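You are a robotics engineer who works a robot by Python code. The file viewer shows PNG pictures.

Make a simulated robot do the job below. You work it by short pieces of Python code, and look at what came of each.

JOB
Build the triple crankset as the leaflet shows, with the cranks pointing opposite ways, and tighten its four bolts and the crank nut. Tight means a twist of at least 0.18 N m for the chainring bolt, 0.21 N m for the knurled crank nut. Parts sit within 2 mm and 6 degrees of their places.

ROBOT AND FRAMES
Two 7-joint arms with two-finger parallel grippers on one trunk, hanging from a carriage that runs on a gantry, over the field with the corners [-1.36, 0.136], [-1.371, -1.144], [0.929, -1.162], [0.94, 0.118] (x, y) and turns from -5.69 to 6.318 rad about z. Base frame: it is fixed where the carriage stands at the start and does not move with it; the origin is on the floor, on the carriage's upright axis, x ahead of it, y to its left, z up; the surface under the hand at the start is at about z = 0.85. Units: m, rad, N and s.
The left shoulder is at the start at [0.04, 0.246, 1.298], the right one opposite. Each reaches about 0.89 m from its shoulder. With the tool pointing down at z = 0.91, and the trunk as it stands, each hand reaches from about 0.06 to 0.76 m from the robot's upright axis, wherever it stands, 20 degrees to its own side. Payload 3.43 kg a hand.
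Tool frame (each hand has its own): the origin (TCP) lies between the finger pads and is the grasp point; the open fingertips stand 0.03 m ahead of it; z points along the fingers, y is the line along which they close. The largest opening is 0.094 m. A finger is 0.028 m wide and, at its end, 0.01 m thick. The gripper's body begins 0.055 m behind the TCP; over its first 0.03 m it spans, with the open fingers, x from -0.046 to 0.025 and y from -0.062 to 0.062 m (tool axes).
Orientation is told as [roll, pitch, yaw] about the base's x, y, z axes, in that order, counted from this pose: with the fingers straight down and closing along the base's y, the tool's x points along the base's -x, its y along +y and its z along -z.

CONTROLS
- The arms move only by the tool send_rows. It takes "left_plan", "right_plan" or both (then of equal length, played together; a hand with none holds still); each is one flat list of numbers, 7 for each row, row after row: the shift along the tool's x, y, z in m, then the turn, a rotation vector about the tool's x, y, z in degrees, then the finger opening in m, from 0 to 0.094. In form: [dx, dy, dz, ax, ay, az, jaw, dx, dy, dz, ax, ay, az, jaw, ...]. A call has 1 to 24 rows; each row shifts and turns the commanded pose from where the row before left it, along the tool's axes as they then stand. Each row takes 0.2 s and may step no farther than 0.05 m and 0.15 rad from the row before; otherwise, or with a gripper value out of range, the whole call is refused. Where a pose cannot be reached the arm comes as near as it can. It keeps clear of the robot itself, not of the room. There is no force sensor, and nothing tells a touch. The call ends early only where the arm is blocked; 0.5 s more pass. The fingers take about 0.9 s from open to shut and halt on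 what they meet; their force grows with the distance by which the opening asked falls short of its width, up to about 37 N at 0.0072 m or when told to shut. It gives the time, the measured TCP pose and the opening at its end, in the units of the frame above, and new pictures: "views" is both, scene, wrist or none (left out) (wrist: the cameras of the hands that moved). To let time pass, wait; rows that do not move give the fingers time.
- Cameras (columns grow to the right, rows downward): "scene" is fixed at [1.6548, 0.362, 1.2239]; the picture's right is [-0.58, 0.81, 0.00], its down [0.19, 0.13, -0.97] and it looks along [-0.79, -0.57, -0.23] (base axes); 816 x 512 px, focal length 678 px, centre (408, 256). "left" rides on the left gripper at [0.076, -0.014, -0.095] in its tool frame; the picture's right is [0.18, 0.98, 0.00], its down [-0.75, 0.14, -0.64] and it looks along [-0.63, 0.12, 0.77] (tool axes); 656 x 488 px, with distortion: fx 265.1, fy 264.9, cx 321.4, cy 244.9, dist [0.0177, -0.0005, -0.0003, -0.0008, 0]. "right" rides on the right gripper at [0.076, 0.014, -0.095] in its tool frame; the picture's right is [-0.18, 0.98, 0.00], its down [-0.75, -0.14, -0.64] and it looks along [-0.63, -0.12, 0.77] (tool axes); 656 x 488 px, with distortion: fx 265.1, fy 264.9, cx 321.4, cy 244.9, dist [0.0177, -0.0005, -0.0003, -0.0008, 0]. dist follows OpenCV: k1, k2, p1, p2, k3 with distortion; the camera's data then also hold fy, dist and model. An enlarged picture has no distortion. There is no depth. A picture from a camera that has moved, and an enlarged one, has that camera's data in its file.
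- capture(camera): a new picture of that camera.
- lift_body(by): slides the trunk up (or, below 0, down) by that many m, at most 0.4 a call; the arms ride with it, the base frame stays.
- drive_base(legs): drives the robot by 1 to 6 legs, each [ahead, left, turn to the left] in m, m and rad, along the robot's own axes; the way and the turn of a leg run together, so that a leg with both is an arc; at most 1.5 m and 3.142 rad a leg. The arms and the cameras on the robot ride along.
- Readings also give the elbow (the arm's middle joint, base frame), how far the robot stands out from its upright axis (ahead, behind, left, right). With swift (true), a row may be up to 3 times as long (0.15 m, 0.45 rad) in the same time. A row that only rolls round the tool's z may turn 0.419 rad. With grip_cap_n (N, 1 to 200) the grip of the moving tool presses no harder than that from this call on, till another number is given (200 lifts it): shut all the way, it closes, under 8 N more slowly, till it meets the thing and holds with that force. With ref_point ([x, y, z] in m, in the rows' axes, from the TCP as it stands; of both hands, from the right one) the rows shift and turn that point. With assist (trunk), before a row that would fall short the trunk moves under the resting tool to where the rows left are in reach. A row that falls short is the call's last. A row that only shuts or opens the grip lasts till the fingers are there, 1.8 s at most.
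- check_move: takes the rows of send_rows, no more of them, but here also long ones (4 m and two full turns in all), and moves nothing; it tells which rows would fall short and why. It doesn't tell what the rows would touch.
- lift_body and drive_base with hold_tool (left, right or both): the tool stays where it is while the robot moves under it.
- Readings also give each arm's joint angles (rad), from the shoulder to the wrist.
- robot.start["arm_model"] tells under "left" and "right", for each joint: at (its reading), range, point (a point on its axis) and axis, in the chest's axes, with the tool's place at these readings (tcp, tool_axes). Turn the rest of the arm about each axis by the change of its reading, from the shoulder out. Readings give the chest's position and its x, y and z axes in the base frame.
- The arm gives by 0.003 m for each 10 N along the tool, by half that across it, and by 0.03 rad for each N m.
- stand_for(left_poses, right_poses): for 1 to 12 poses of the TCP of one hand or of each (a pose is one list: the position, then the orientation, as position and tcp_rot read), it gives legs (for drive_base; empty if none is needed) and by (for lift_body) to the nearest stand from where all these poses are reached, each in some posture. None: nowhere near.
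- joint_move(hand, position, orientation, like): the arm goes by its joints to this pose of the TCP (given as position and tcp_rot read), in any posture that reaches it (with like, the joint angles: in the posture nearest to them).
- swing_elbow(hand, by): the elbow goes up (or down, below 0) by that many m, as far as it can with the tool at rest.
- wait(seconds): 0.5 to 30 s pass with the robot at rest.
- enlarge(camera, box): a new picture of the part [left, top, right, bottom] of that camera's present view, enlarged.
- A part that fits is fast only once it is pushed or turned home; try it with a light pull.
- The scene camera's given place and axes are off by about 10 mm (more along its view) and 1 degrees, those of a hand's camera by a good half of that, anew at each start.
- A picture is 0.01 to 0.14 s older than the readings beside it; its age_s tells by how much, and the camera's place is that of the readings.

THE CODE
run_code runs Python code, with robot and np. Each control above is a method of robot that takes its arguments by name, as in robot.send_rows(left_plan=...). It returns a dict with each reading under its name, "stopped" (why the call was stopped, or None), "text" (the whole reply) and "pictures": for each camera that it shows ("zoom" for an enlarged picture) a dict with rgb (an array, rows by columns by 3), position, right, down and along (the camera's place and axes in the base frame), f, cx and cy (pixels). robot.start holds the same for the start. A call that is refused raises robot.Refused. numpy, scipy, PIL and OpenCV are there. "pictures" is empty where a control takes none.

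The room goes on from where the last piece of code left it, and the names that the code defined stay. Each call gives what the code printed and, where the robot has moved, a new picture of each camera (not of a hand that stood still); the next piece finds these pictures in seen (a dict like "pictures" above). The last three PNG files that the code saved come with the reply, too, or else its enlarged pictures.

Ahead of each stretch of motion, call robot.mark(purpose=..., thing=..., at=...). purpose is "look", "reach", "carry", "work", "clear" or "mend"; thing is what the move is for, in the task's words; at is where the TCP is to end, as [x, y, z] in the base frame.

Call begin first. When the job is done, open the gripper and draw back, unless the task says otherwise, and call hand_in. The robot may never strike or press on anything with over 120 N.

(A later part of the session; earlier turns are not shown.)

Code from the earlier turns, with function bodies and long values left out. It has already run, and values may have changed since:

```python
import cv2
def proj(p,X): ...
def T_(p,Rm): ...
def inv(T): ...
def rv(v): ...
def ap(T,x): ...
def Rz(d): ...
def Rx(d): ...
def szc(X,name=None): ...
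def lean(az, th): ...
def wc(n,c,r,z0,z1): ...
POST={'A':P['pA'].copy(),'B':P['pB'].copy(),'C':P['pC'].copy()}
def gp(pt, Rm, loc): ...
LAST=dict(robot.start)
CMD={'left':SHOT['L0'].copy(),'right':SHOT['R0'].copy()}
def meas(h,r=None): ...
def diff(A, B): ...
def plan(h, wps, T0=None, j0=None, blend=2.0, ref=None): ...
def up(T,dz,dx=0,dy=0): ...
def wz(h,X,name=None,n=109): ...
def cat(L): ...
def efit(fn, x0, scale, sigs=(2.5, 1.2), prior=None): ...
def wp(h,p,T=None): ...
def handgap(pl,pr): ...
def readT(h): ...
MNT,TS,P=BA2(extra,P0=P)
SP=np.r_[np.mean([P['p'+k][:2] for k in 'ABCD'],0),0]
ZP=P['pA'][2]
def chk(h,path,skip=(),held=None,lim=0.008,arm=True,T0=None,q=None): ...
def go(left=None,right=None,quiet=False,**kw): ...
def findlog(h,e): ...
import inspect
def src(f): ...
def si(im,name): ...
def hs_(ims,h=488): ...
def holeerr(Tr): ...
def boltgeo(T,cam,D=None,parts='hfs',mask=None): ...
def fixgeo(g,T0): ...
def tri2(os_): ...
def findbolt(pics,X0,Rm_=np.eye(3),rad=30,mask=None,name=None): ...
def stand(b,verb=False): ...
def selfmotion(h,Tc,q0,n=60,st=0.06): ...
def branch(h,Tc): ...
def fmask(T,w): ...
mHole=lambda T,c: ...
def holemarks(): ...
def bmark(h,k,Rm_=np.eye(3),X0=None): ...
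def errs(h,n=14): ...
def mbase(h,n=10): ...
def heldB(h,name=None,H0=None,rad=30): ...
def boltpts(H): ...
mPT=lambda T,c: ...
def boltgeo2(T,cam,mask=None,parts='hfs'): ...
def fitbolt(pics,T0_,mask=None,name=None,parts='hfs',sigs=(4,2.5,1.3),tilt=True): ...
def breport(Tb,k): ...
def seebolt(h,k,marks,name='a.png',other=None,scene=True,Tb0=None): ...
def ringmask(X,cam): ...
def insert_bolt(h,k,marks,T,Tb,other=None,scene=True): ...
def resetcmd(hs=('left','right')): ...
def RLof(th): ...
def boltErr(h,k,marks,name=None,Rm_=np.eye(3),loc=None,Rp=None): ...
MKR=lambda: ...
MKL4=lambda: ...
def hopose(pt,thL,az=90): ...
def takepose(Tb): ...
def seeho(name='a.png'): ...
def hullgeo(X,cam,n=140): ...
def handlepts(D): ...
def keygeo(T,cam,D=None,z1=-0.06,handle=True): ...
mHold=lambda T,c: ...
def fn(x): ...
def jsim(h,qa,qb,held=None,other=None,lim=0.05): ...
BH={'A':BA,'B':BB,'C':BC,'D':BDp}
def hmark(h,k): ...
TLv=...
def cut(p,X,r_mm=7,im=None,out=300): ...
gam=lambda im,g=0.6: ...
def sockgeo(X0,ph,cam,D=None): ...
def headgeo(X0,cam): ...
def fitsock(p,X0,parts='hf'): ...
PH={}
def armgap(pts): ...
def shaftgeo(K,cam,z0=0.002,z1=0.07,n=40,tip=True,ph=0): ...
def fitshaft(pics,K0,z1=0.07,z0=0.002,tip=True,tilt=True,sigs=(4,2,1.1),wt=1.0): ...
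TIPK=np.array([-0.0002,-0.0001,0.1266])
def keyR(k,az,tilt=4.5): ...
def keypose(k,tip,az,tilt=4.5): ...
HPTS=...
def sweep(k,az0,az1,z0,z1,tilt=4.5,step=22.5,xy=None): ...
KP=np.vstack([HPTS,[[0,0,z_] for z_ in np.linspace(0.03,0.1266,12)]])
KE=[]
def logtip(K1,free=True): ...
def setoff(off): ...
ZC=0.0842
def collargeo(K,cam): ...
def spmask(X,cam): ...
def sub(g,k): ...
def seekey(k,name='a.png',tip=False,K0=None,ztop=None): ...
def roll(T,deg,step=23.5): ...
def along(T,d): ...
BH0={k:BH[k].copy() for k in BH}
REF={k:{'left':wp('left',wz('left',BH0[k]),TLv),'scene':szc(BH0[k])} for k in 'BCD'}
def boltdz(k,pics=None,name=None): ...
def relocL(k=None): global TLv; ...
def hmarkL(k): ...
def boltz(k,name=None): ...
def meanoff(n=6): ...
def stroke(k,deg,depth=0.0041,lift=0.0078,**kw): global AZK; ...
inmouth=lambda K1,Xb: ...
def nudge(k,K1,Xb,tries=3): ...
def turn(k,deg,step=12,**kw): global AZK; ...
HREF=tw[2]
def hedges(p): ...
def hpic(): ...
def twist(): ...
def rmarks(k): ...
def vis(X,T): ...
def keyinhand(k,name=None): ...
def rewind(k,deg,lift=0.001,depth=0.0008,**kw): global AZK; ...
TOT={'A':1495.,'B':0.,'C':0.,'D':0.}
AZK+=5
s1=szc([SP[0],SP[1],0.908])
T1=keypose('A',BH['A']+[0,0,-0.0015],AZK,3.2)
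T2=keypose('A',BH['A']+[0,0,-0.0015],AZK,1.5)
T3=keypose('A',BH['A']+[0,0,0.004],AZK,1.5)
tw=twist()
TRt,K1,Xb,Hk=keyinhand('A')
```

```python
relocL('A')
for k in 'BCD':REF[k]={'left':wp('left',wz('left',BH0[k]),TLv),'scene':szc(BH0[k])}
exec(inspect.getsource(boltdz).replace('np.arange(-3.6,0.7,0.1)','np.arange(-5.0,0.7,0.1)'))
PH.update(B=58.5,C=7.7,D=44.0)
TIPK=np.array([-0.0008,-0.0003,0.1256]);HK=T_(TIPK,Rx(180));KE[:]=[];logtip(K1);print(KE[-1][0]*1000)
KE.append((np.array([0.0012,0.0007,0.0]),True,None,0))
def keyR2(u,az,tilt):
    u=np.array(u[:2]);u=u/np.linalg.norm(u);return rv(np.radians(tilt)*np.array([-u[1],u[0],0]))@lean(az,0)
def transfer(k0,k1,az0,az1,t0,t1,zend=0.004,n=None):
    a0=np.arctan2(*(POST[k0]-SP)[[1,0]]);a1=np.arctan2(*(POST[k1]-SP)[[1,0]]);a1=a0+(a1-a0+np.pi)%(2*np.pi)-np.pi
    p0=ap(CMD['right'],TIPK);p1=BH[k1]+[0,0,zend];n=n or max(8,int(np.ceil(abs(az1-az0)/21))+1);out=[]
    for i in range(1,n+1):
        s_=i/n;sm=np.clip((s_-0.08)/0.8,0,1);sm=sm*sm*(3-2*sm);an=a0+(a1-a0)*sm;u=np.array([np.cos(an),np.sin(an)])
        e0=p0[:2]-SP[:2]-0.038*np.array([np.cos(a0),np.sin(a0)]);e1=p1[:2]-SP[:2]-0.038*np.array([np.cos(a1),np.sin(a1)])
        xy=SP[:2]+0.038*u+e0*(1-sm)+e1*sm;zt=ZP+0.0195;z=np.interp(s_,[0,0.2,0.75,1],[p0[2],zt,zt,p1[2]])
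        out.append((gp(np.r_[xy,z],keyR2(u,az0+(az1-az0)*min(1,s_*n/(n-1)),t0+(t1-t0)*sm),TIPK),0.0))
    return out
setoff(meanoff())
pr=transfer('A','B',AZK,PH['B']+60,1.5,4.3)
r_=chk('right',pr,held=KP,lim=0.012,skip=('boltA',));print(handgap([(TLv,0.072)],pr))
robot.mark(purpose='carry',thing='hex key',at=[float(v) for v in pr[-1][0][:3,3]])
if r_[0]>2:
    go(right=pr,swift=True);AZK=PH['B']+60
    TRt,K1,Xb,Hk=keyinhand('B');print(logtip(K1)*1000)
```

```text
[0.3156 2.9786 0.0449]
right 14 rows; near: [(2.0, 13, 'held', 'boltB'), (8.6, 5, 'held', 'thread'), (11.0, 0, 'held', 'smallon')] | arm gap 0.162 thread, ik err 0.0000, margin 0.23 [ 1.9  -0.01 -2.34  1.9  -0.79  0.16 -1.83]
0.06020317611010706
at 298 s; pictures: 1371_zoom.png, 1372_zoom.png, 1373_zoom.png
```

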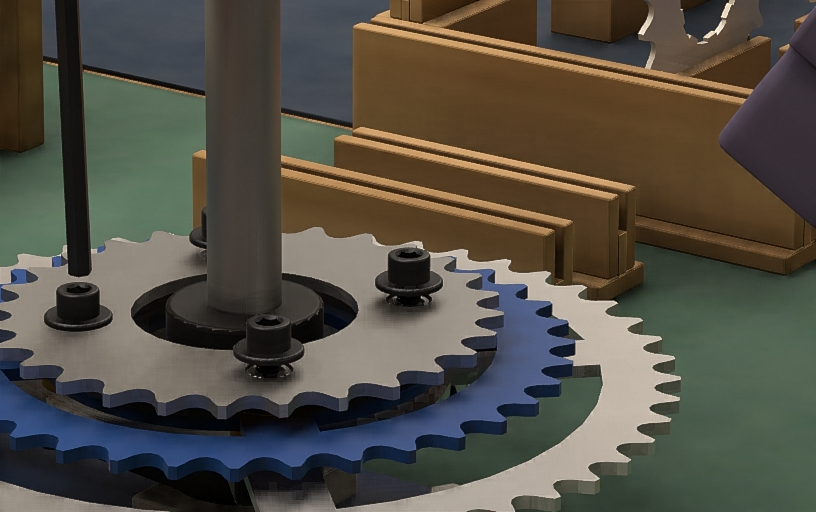

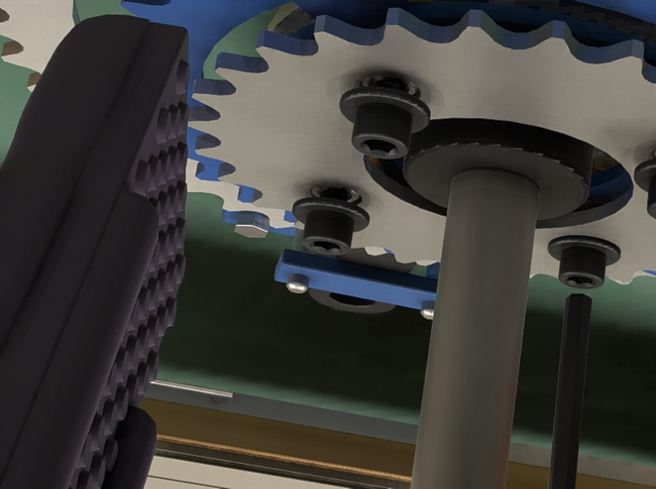

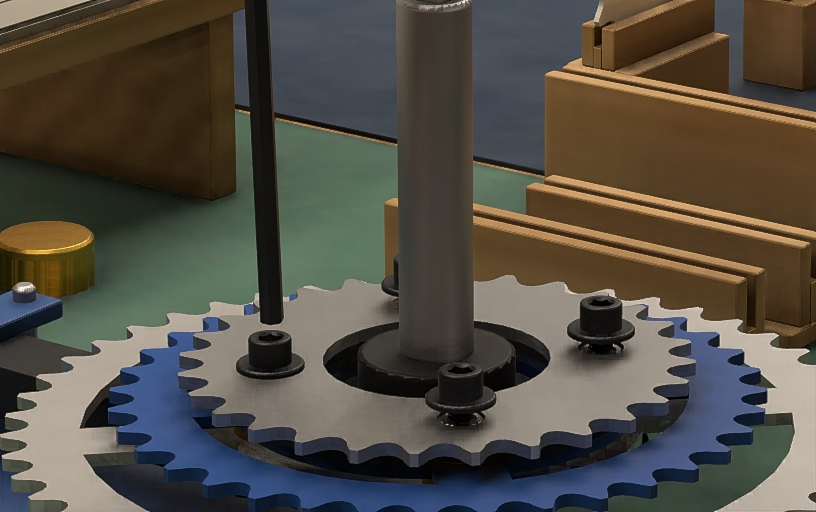

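```python
KE[-1]=(np.array([0.0010,0.0018,0.0]),True,None,0)
HPTS=HPTS-[0.0006,0,0.001];KP=np.vstack([HPTS,[[TIPK[0],TIPK[1],z_] for z_ in np.linspace(0.03,TIPK[2],12)]])
for k in 'BCD':wc('bolt'+k,POST[k][:2],0.0078,0.058,0.0696)
wc('boltA',POST['A'][:2],0.0078,0.058,0.0656)
setoff(meanoff())
pr=transfer('A','B',AZK,PH['B']+60,1.5,4.3,zend=0.0045)
r_=chk('right',pr,held=KP,lim=0.012)
if r_[0]>2.5:
    go(right=pr,swift=True);AZK=PH['B']+60
    TRt,K1,Xb,Hk=keyinhand('B');print(logtip(K1)*1000)
```

```text
right 14 rows; near: [(4.4, 13, 'held', 'boltB'), (5.5, 0, 'held', 'boltA'), (9.6, 5, 'held', 'thread'), (12.0, 0, 'held', 'smallon')] | arm gap 0.162 thread, ik err 0.0000, margin 0.23 [ 1.9  -0.01 -2.34  1.9  -0.79  0.16 -1.83]
right pos [ 0.9842 -0.1343  1.049 ] read-cmd [-2.49 -1.33 -0.74  0.32  0.05 -0.1 ] w 0.0169 q [ 1.87  0.02 -2.31  1.9  -0.83  0.13 -1.84] elb [ 0.991 -0.331  1.514]
res [0.02 0.02] true-cmd [-1.84 -0.66 -0.2   0.36  0.11 -0.06] true-read [0.65 0.67 0.54]
B head - post [ 0.13  0.2  11.45] (0.71) | tip - head [-1.85 -0.04  4.  ] tilt [3.17 2.57] (0.64) | tip - cmd [-1.97 -0.02 -0.65] tip - read [0.64 0.61 0.12]
tip in tool [ -0.99  -0.24 126.01] axis [-0.06 -0.04]
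[-1.2854  2.3153 -0.6269]
at 301 s; pictures: scene, right, b.png
```

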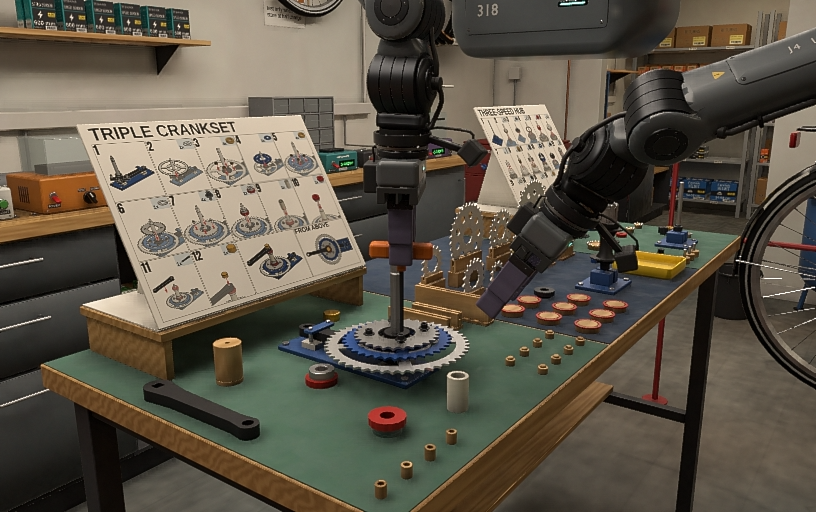

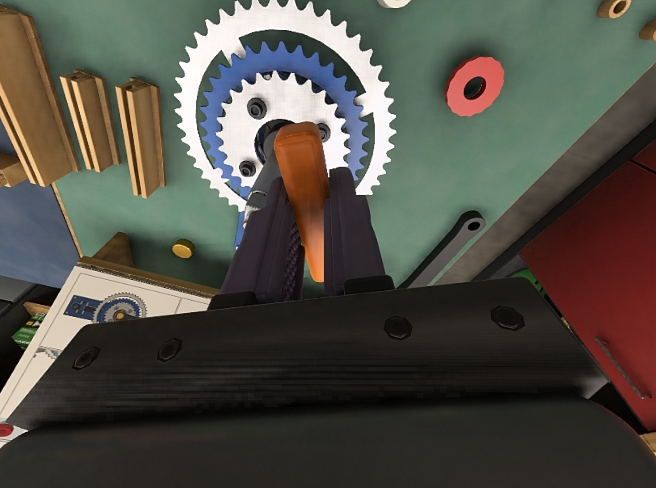

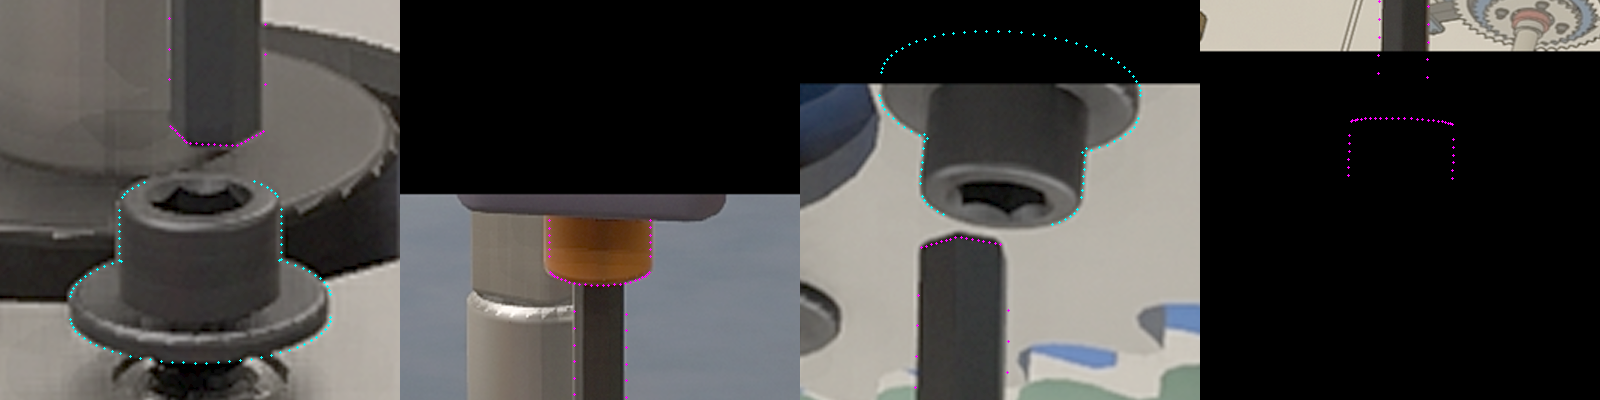

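```python
TIPK=np.array([-0.0009,-0.0003,0.1258]);HK=T_(TIPK,Rx(180));TILT=4.3
def inpic(p,X,m=4):
    uv=proj(p,X);return (uv[:,0]>m)&(uv[:,0]<p['rgb'].shape[1]-m)&(uv[:,1]>m)&(uv[:,1]<p['rgb'].shape[0]-m)
def seekey(k,name='a.png',tip=False,K0=None):
    T=readT('right');K0=(T_(0.7*T[:3,3]+0.3*CMD['right'][:3,3]+[0.0006,0.0002,0.0002],meas('right')[:3,:3])@HK) if K0 is None else K0
    pics=[szc(BH[k]+[0,0,0.04]),wp('left',wz('left',BH[k]+[0,0,0.018]),TLv),wp('left',wz('left',ap(K0,[0,0,0.066])),TLv)];z0=max(0.002,BH[k][2]-K0[2,3]+0.003)
    def geos(K):
        o=[]
        for p in pics:
            for g,w in((shaftgeo(K,p['position'],z0,0.08,n=60,tip=False),1),(collargeo(K,p['position']),1))+(((shaftgeo(K,p['position'],0.001,0.002,n=1,tip=True),0.5),) if tip else ()):
                ok_=spmask(g[0],p['position'])&inpic(p,g[0],12)
                if p is not pics[0]:
                    Y=ap(inv(TLv@MNT['left']),g[0]);ok_&=Y[:,1]/Y[:,2]<0.17
                g=sub(g,ok_)
                if len(g[0])>10:o.append((p,fixgeo(g,K)))
        return o
    K1=K0
    for sg in((7,4,2),(1.2,)):
        gs=geos(K1);Kb=K1.copy();mk=lambda x:T_(Kb[:3,3]+x[:3],rv([x[3],x[4],0])@Kb[:3,:3])
        x,sc_=efit(lambda x:[(p,m_(mk(x))) for p,m_ in gs],np.zeros(5),[2e-4,2e-4,2e-4,0.003,0.003],sigs=sg,prior=lambda x:0.003*(x[3]**2+x[4]**2)/0.005**2);K1=mk(x)
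    Xb=BH[k].copy();ims=[]
    for p,X,r_mm in((pics[0],Xb,12),(pics[0],ap(K1,[0,0,ZC+0.003]),18),(pics[1],Xb,12),(pics[2],ap(K1,[0,0,ZC]),18)):
        o,M=cut(p,X,r_mm,out=360);o=gam(o,0.6)
        for g,col in [(m_(K1),(255,0,255)) for p2,m_ in gs if p2 is p]+[(boltgeo(T_(Xb,np.eye(3)),p['position'],parts='f'),(0,255,255))]:
            for u,v in proj(p,g[0])@M[:,:2].T+M[:,2]:cv2.circle(o,(int(u),int(v)),1,col,-1)
        ims.append(o)
    si(np.hstack(ims),name)
    print(k,'tip - head',((K1[:3,3]-Xb)*1000).round(2),'tilt %.1f'%np.degrees(np.hypot(*K1[:2,2])),'(%.2f)'%(sc_/len(gs)),'tip - cmd',((K1[:3,3]-ap(CMD['right'],TIPK))*1000).round(1),'tip - read',((K1[:3,3]-ap(T,TIPK))*1000).round(1))
    return K1,Xb
def kp(k,dz,az,tilt=None):return keypose(k,BH[k]+[0,0,dz],az,TILT if tilt is None else tilt)
def ismouth(K1,Xb):
    e_=K1[:3,3]-Xb;return bool(np.hypot(*e_[:2])<0.00075 and e_[2]<0.0005)
def enter(k,K1,Xb,tries=3):
    for _ in range(tries):
        if ismouth(K1,Xb):break
        e_=K1[:3,3]-Xb;setoff(0.5*KE[-1][0]*[1,1,0]+0.5*meanoff()*[1,1,2]);Tp=kp(k,-0.0008,AZK)
        pr=([(up(Tp,0.0026),0.0)] if e_[2]<0.0014 and np.hypot(*e_[:2])>0.00075 else [])+[(up(Tp,0.0014),0.0),(Tp,0.0)]
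        go(right=pr,quiet=True);relocL(k);K1,Xb=seekey(k);logtip(K1,K1[2,3]-Xb[2]>0.0012)
    return K1,Xb,ismouth(K1,Xb)
def rollrows(k,az0,az1,dz0,dz1,step=23.5):
    n=int(np.ceil(abs(az1-az0)/step));return [(kp(k,dz0+(dz1-dz0)*(i+1)/n,az0+(az1-az0)*(i+1)/n),0.0) for i in range(n)]
def liftrows(k,dz,az,top=0.0045,back_=3):
    return [(kp(k,dz+0.001,az+back_,2.8),0.0),(kp(k,dz+0.0035,az+back_,2.6),0.0),(kp(k,dz+0.0026+top*0.7,az+back_,3.2),0.0),(kp(k,dz+0.0034+top,az+back_),0.0)]
def stroke(k,az1,lift=True,feed=None,**kw):
    global AZK
    deg=AZK-az1;feed=deg/360*0.001 if feed is None else feed;d0=-0.0034
    pr=[(kp(k,-0.002,AZK),0.0),(kp(k,d0,AZK),0.0)]+rollrows(k,AZK,az1,d0,d0-feed)
    if lift:pr+=[pr[-1]]+liftrows(k,d0-feed,az1)
    z_=BH[k][2];go(right=pr,quiet=True,swift=True,**kw);AZK=az1+(3 if lift else 0);dz=boltz(k);TOT[k]+=deg-7
    K1,Xb=seekey(k,'b.png',tip=lift);logtip(K1,lift);print('  stroke %.0f deg, sank %.2f of %.2f, total %.0f'%(deg,(z_-BH[k][2])*1000,(deg-7)/360,TOT[k]),'q',np.round(LAST['right_joint angles'],2));return (z_-BH[k][2])*1000,K1,Xb
def rewind(k,az1,**kw):
    global AZK
    setoff(meanoff());dz0=ap(CMD['right'],TIPK)[2]-BH[k][2]
    pr=rollrows(k,AZK,az1,dz0,0.0035)+[(kp(k,0.0014,az1),0.0),(kp(k,-0.0008,az1),0.0)];AZK=az1
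    go(right=pr,quiet=True,swift=True,**kw);relocL(k);K1,Xb=seekey(k);logtip(K1,False);return K1,Xb
robot.mark(purpose='work',thing='chainring bolt',at=[float(v) for v in kp('B',-0.003,AZK)[:3,3]])
K1,Xb,ok=enter('B',K1,BH['B']);print(ok)
if ok:sk,K1,Xb=stroke('B',-162)
```

```text
B tip - head [-0.1  -0.06 -0.84] tilt 4.1 (0.84) tip - cmd [-0.1 -0.1 -0. ] tip - read [0.3 0.7 0.8]
True
B bolt sank (dz, side, ncc) {'scene': (-0.76, -0.01, 0.87), 'left': (-0.79, 0.03, 0.96)}
B tip - head [ 2.82 -0.11  3.99] tilt 4.1 (0.80) tip - cmd [ 2.8 -0.1 -0.5] tip - read [0.9 0.2 0.4]
  stroke 280 deg, sank 0.76 of 0.76, total 274 q [ 1.54  0.21 -1.93  1.83 -1.27 -0.07  2.81]
at 307 s; pictures: scene, right, a.png, b.png
```

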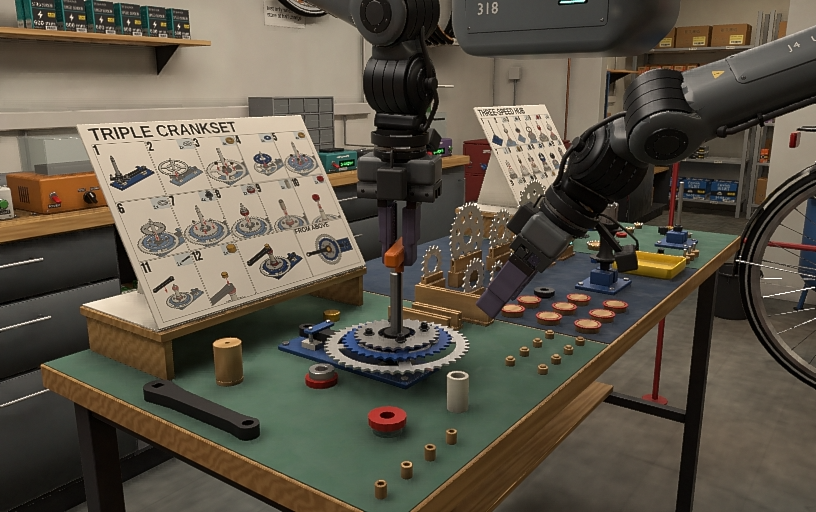

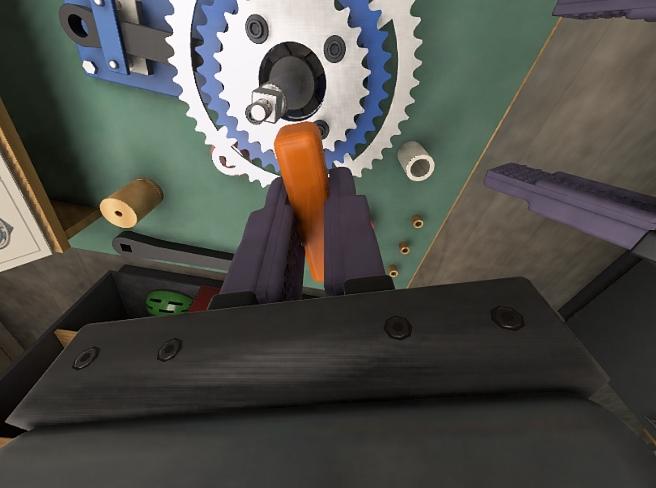

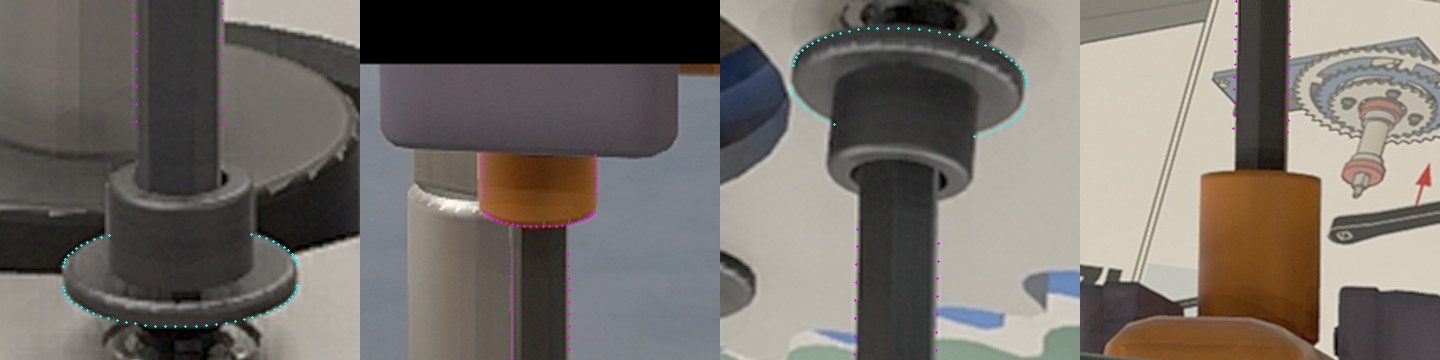

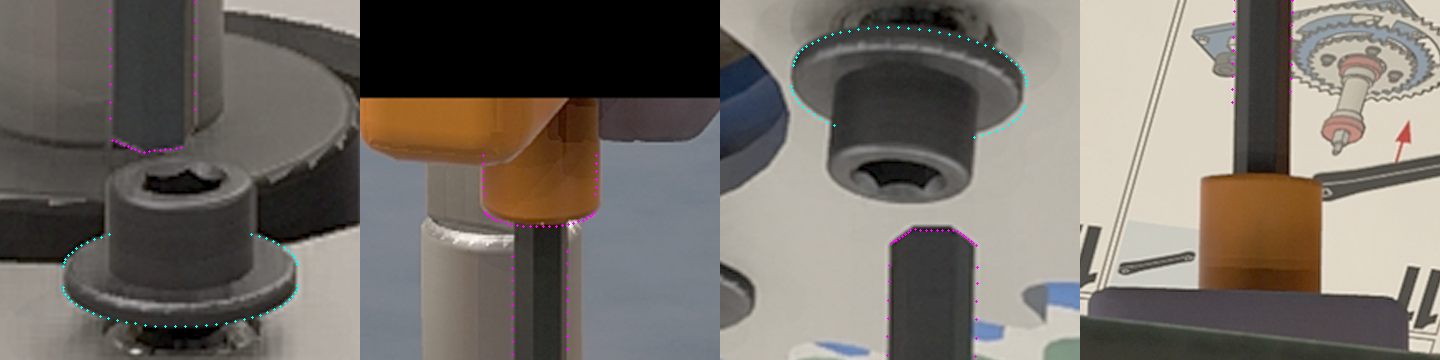

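```python
import inspect
robot.mark(purpose='work',thing='chainring bolt B, with the hex key',at=list(map(float,kp('B',-0.003,145)[:3,3])))
K1,Xb=rewind('B',145)
print(ismouth(K1,Xb))
```

```text
B tip - head [ 0.89 -1.97  0.88] tilt 4.4 (0.85) tip - cmd [ 0.9 -2.   1.7] tip - read [ 0.7 -0.1 -0.8]
False
at 310 s; pictures: scene, right, a.png
```

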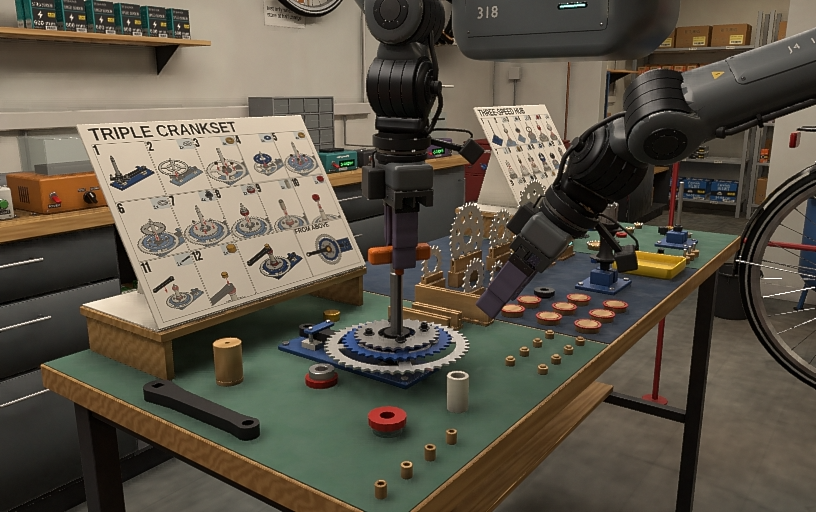

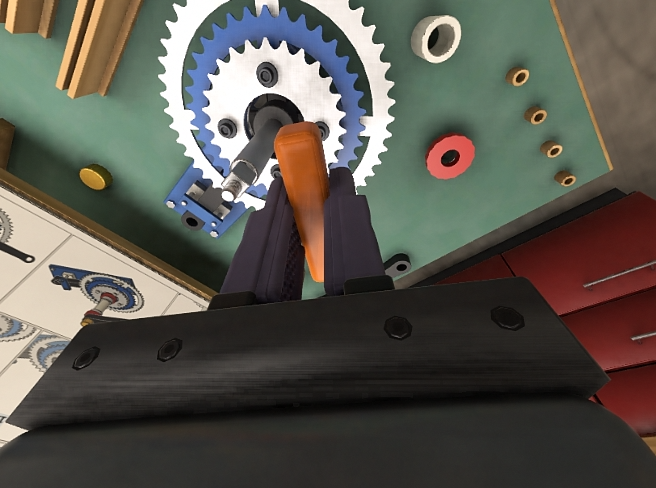

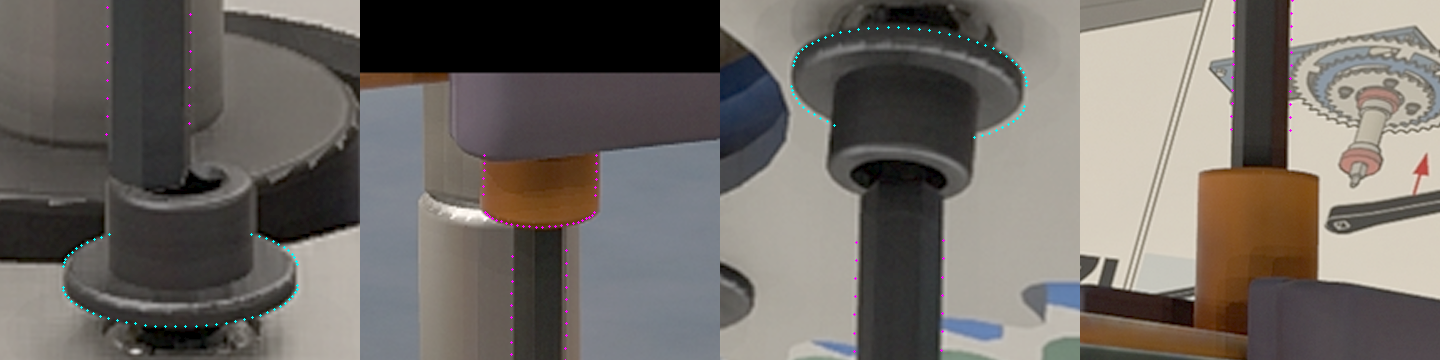

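```python
print([(np.round(e_[0]*1000,1),e_[1],round(e_[3])) for e_ in KE[-10:]], meanoff()*1000)
K1,Xb,ok=enter('B',K1,Xb,tries=1);print(ok)
```

```text
[(array([0.3, 3. , 0. ]), True, -152), (array([1. , 1.8, 0. ]), True, 0), (array([-1.3,  2.3, -0.6]), True, 119), (array([-0.8,  2.3, -0.3]), np.False_, 119), (array([ 2.1,  2.2, -0.7]), True, -159), (array([1.4, 0.3, 1.3]), False, 145)] [ 0.658   1.9691 -0.13  ]
B tip - head [-0.23 -0.3  -1.5 ] tilt 4.2 (0.85) tip - cmd [-0.2 -0.3 -0.7] tip - read [ 0.6  0.  -0.2]
True
at 311 s; pictures: scene, a.png
```

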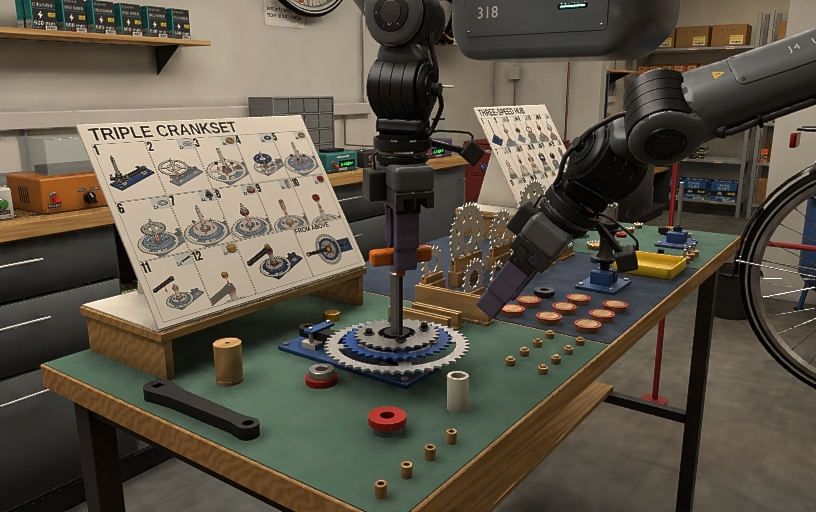

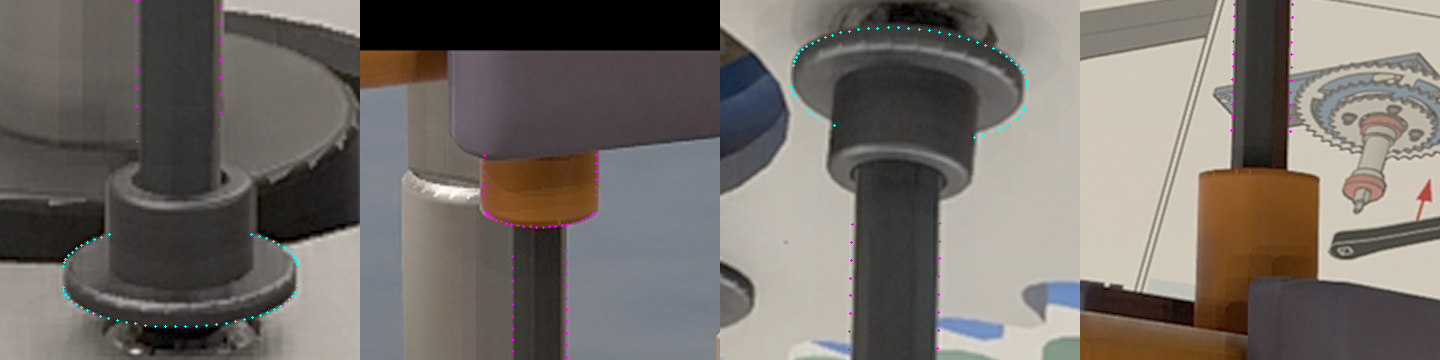

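```python
sk,K1,Xb=stroke('B',-162)
print(diff(CMD['right'],readT('right')))
```

```text
B bolt sank (dz, side, ncc) {'scene': (-1.6, 0.01, 0.85), 'left': (-1.64, 0.03, 0.95)}
B tip - head [-0.85  0.22  1.73] tilt 4.1 (0.75) tip - cmd [-0.8  0.2 -2.8] tip - read [ 1.2  0.5 -1.6]
  stroke 307 deg, sank 0.84 of 0.83, total 574 q [ 1.52  0.22 -1.9   1.83 -1.3  -0.08  2.81]
[-1.64 -0.94 -1.15  0.32  0.16 -0.1 ]
at 316 s; pictures: scene, right, b.png
```

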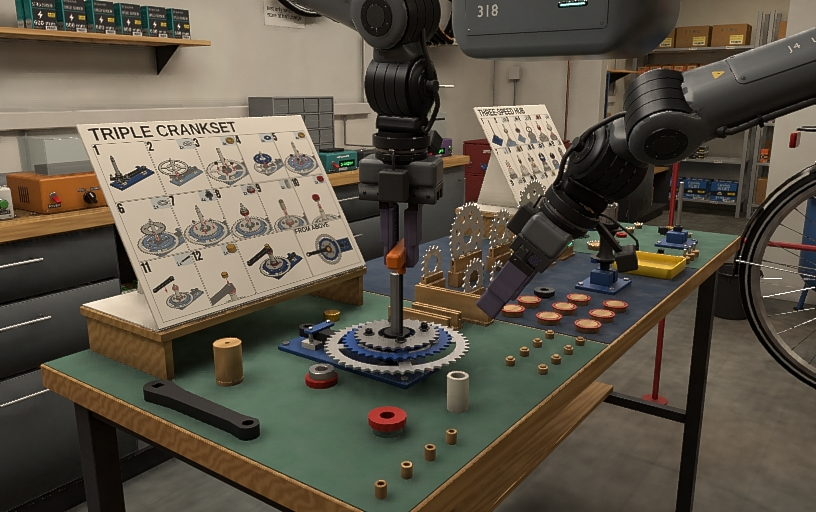

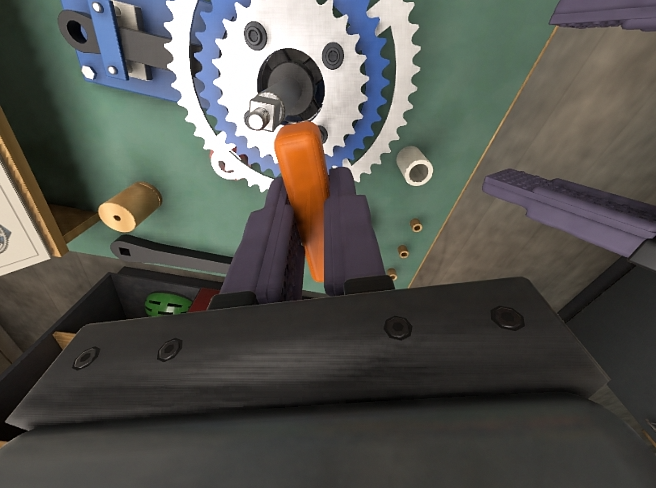

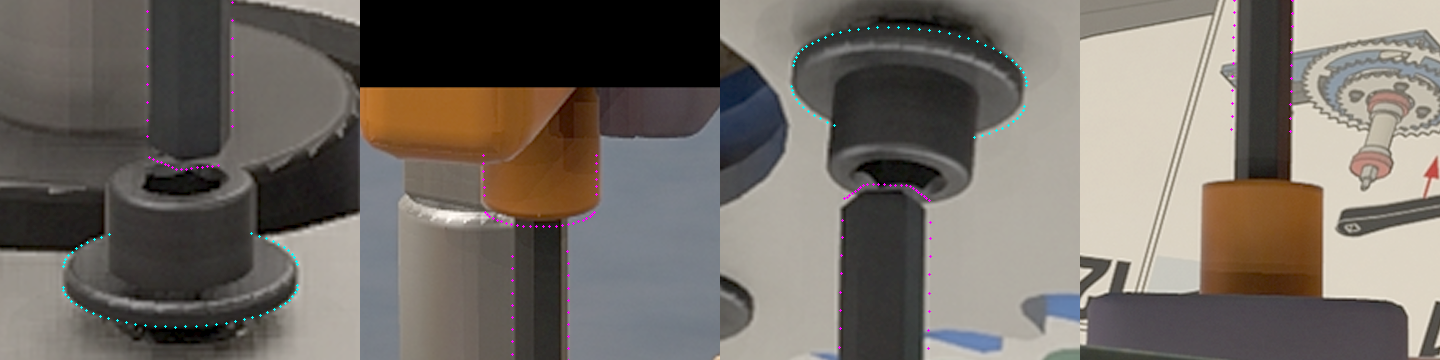

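```python
KE[-1][0][2]+=0.0011
print([(np.round(e_[0]*1000,1),e_[1],round(e_[3])) for e_ in KE[-10:]], meanoff()*1000)
K1,Xb=rewind('B',145)
print(ismouth(K1,Xb))
```

```text
[(array([0.3, 3. , 0. ]), True, -152), (array([1. , 1.8, 0. ]), True, 0), (array([-1.3,  2.3, -0.6]), True, 119), (array([-0.8,  2.3, -0.3]), np.False_, 119), (array([ 2.1,  2.2, -0.7]), True, -159), (array([1.4, 0.3, 1.3]), False, 145), (array([ 0.8,  0.8, -0.8]), np.False_, 145), (array([ 0.2,  1.4, -1.8]), True, -159)] [ 0.5141  1.5325 -0.813 ]
B tip - head [-0.06 -0.38 -0.44] tilt 4.4 (0.84) tip - cmd [-0.1 -0.4  0.4] tip - read [ 1.9  0.9 -0.5]
True
at 319 s; pictures: scene, right, a.png
```

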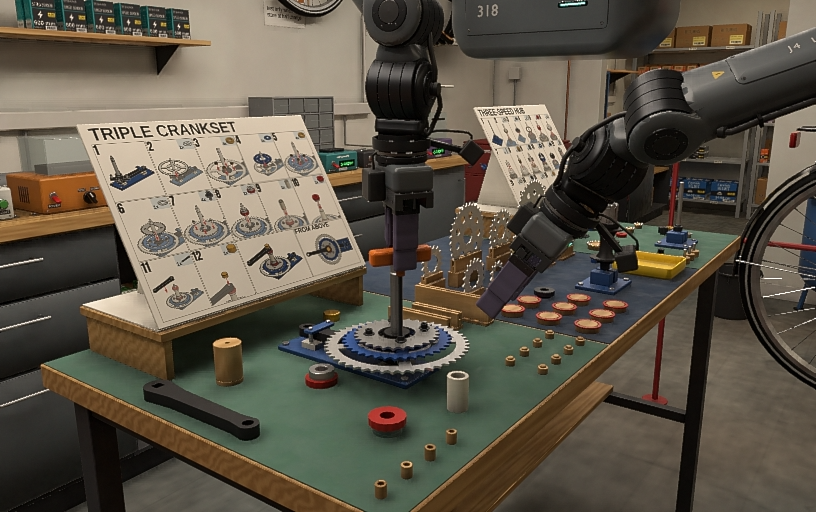

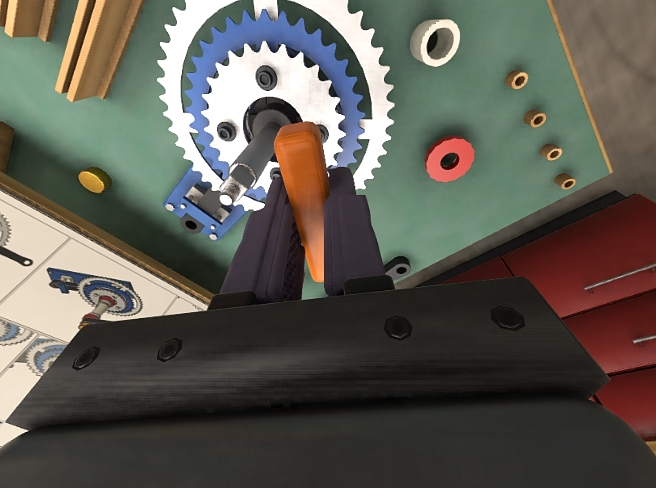

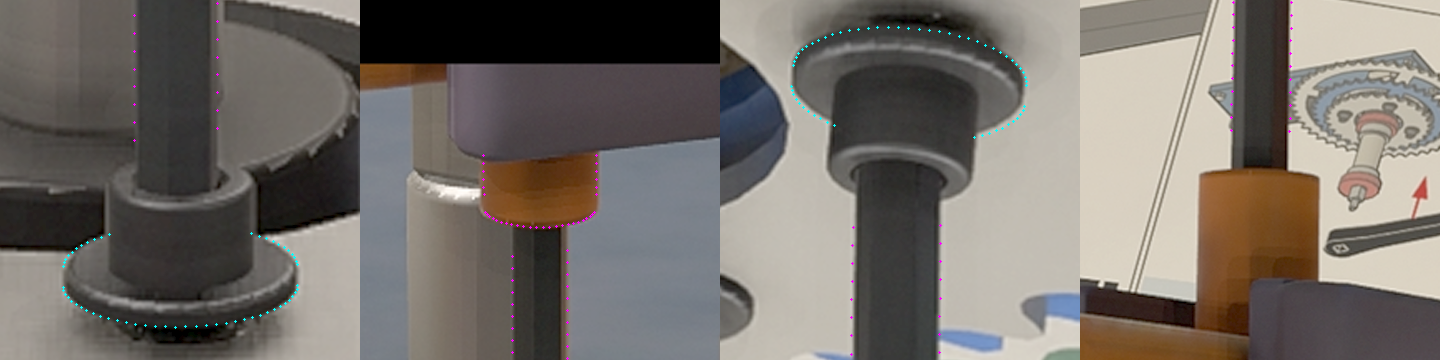

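```python
def cyc(k,a_end,a_start,exp=True):
    sk,K1,Xb=stroke(k,a_end);d_=diff(CMD['right'],readT('right'));print('read-cmd',d_.round(2))
    if K1[2,3]-Xb[2]<0.0012 or d_[2]<-3.5: print('not free');return None
    K1,Xb=rewind(k,a_start);print('mouth',ismouth(K1,Xb));return K1,Xb
r_=cyc('B',-162,145)
if r_: K1,Xb=r_
```

```text
B bolt sank (dz, side, ncc) {'scene': (-2.43, 0.0, 0.78), 'left': (-2.49, 0.01, 0.91)}
B tip - head [0.5  0.58 2.93] tilt 4.1 (0.85) tip - cmd [ 0.5  0.6 -1.6] tip - read [ 0.2  0.2 -0.5]
  stroke 307 deg, sank 0.83 of 0.83, total 874 q [ 1.51  0.22 -1.9   1.83 -1.3  -0.09  2.81]
read-cmd [ 0.74 -0.7  -1.    0.47  0.17 -0.35]
B tip - head [-0.33 -0.38 -0.35] tilt 4.4 (0.84) tip - cmd [-0.3 -0.4  0.4] tip - read [0.3 0.8 1.3]
mouth True
at 327 s; pictures: scene, b.png, a.png
```

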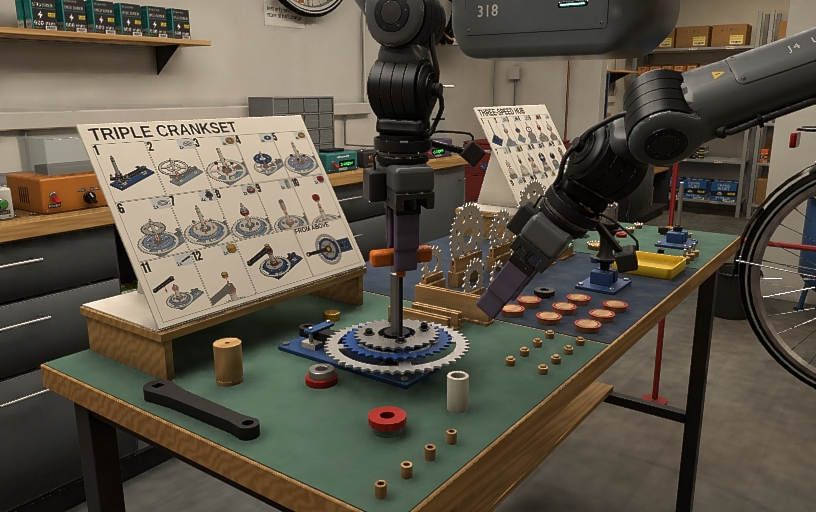

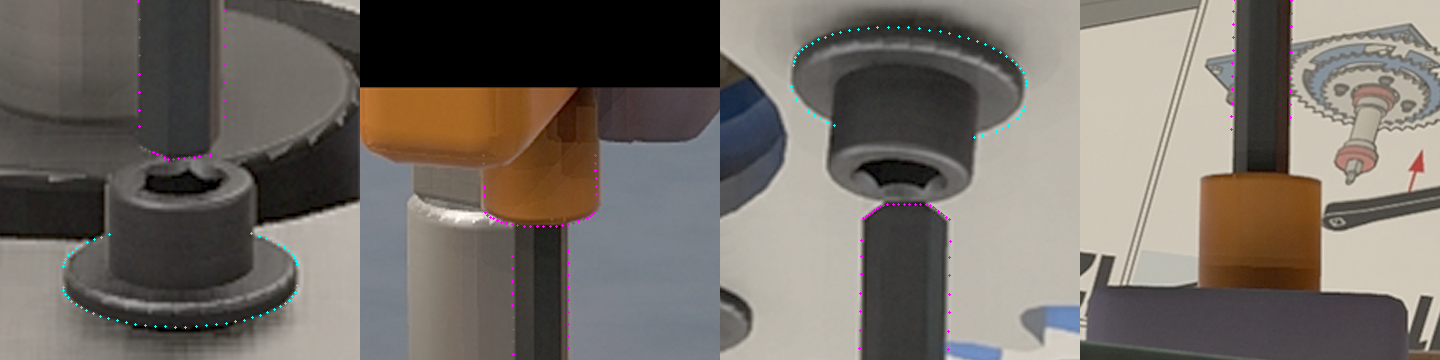

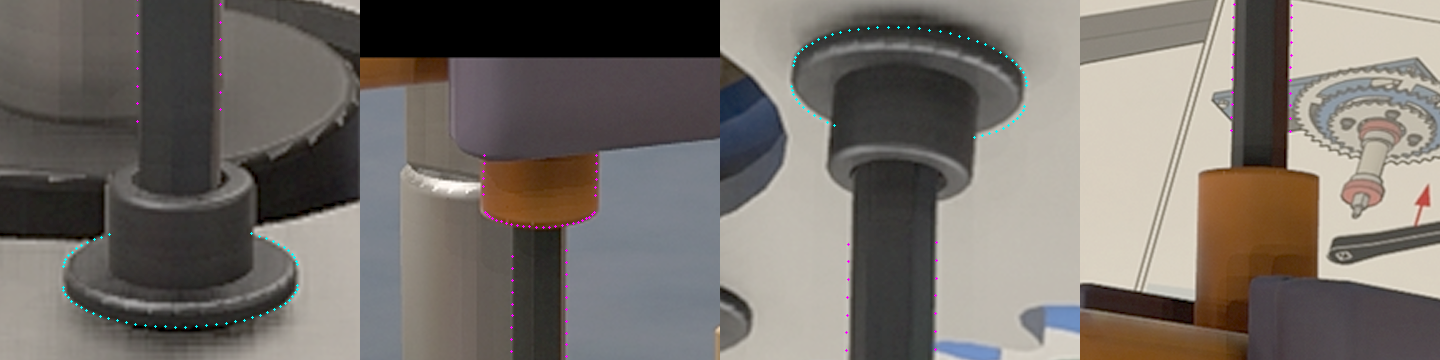

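```python
r_=cyc('B',-162,145)
if r_: K1,Xb=r_
```

```text
B bolt sank (dz, side, ncc) {'scene': (-3.28, -0.0, 0.73), 'left': (-3.34, 0.03, 0.81)}
B tip - head [-0.72 -1.47  3.05] tilt 4.2 (0.86) tip - cmd [-0.7 -1.5 -1.4] tip - read [ 0.7 -0.4  0.4]
  stroke 307 deg, sank 0.85 of 0.83, total 1174 q [ 1.53  0.22 -1.91  1.84 -1.29 -0.07  2.82]
read-cmd [-0.99 -2.   -1.8   0.41  0.21 -0.17]
B tip - head [-0.27 -0.08 -1.18] tilt 4.4 (0.87) tip - cmd [-0.3 -0.1 -0.4] tip - read [ 2.2 -0.2  0.5]
mouth True
at 335 s; pictures: scene, b.png, a.png
```

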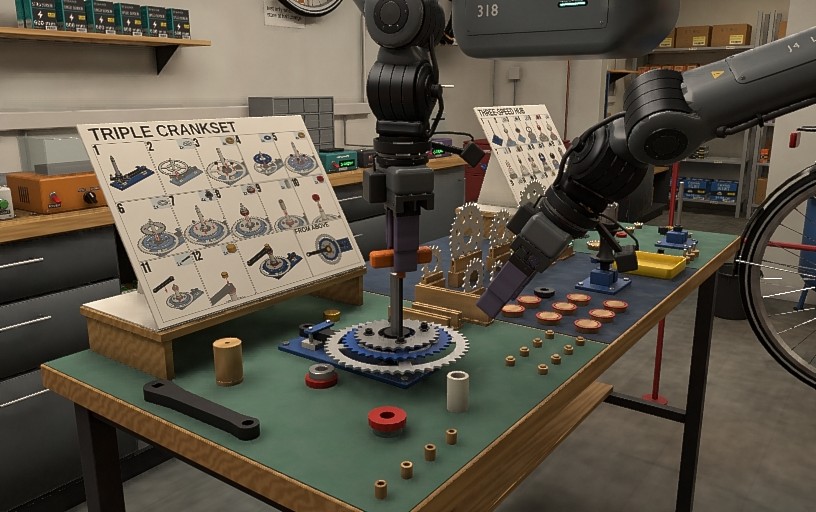

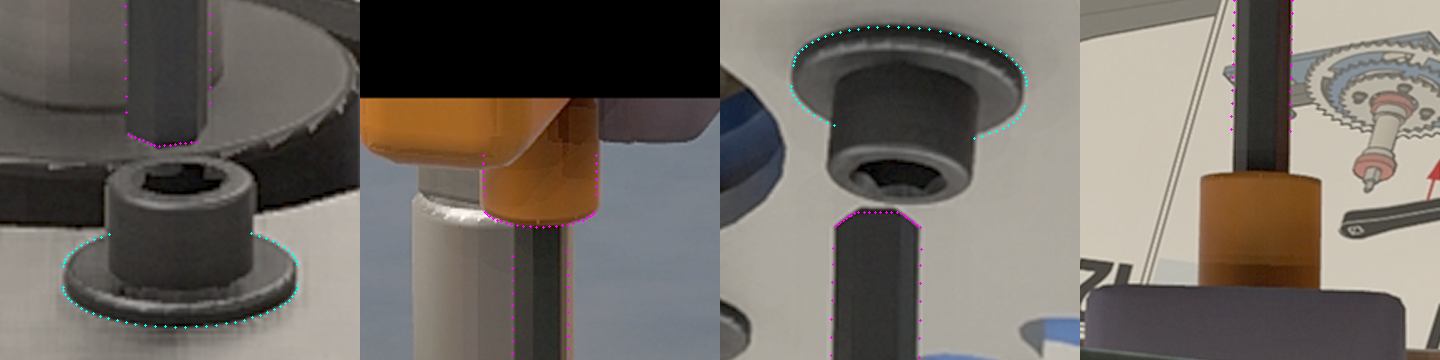

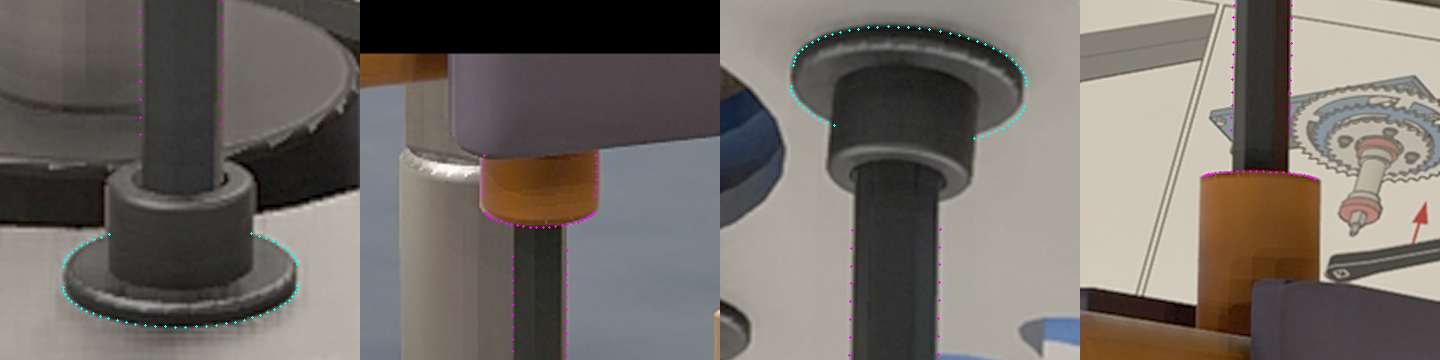

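```python
sk,K1,Xb=stroke('B',-92,lift=False);tw=twist()
```

```text
B bolt sank (dz, side, ncc) {'scene': (-3.83, -0.03, 0.71), 'left': (-3.9, 0.01, 0.78)}
B tip - head [-0.03 -0.22 -2.78] tilt 3.9 (0.86) tip - cmd [-0.  -0.2  0.7] tip - read [0.8 0.  0.3]
  stroke 237 deg, sank 0.55 of 0.64, total 1404 q [ 1.56  0.19 -1.98  1.83 -1.22 -0.06  1.66]
handle shift in the pads px [-2.4  -0.56] | hand yaw lag -0.24 deg | width 0.0169
at 339 s; pictures: scene, right, b.png
```

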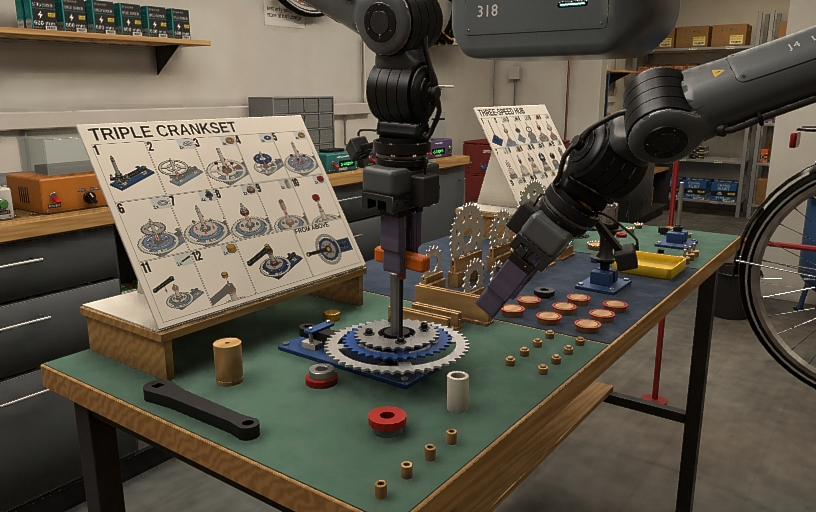

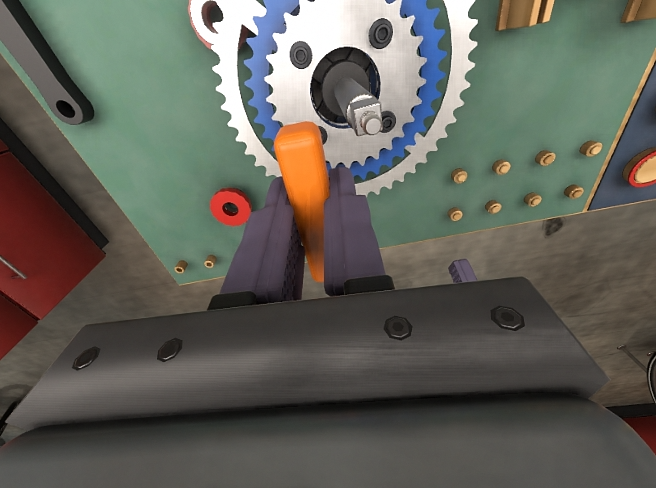

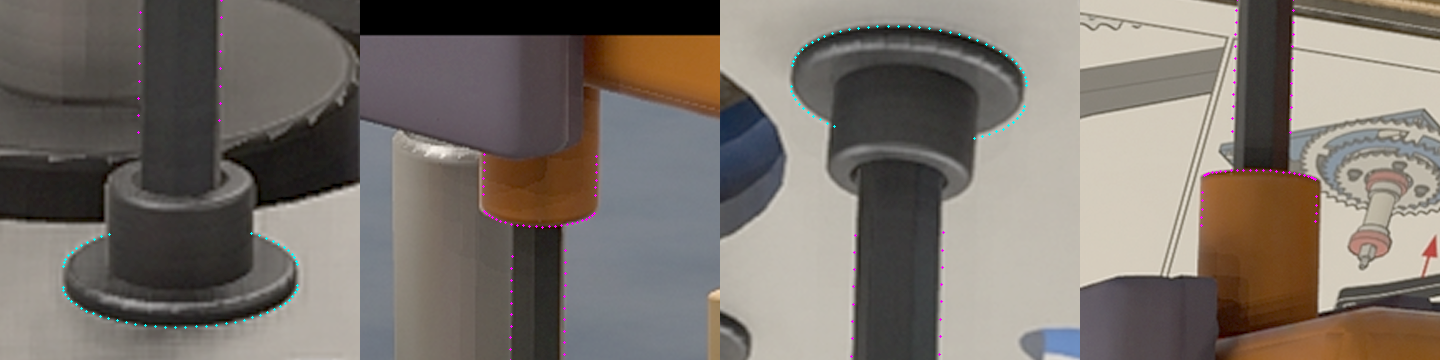

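```python
def more(k,az1,**kw):
    global AZK
    deg=AZK-az1;dz0=ap(CMD['right'],TIPK)[2]-BH[k][2]
    z_=BH[k][2];go(right=rollrows(k,AZK,az1,dz0,-0.0036,step=20),quiet=True,swift=True,**kw);AZK=az1;boltz(k);TOT[k]+=deg
    K1,Xb=seekey(k,'b.png');print('  more %.0f deg, sank %.2f of %.2f, total %.0f'%(deg,(z_-BH[k][2])*1000,deg/360,TOT[k]),'q',np.round(LAST['right_joint angles'],2));tw=twist();return K1,Xb
print(robot.start['arm_model']['right'] if False else [j['range'] for j in robot.start['arm_model']['right']['joints']] if 'joints' in robot.start['arm_model']['right'] else robot.start['arm_model']['right'].keys())
K1,Xb=more('B',-162)
```

```text
dict_keys(['at', 'range', 'point', 'axis', 'slides', 'tcp', 'tool_axes'])
B bolt sank (dz, side, ncc) {'scene': (-3.94, -0.04, 0.69), 'left': (-3.96, 0.03, 0.78)}
B tip - head [-0.12 -0.18 -2.8 ] tilt 4.2 (0.87) tip - cmd [-0.1 -0.2  0.7] tip - read [1.2 0.3 0.5]
  more 70 deg, sank 0.11 of 0.19, total 1474 q [ 1.51  0.2  -1.93  1.82 -1.27 -0.1   2.86]
handle shift in the pads px [-2.3  -0.95] | hand yaw lag 0.08 deg | width 0.0169
at 340 s; pictures: scene, right, b.png
```

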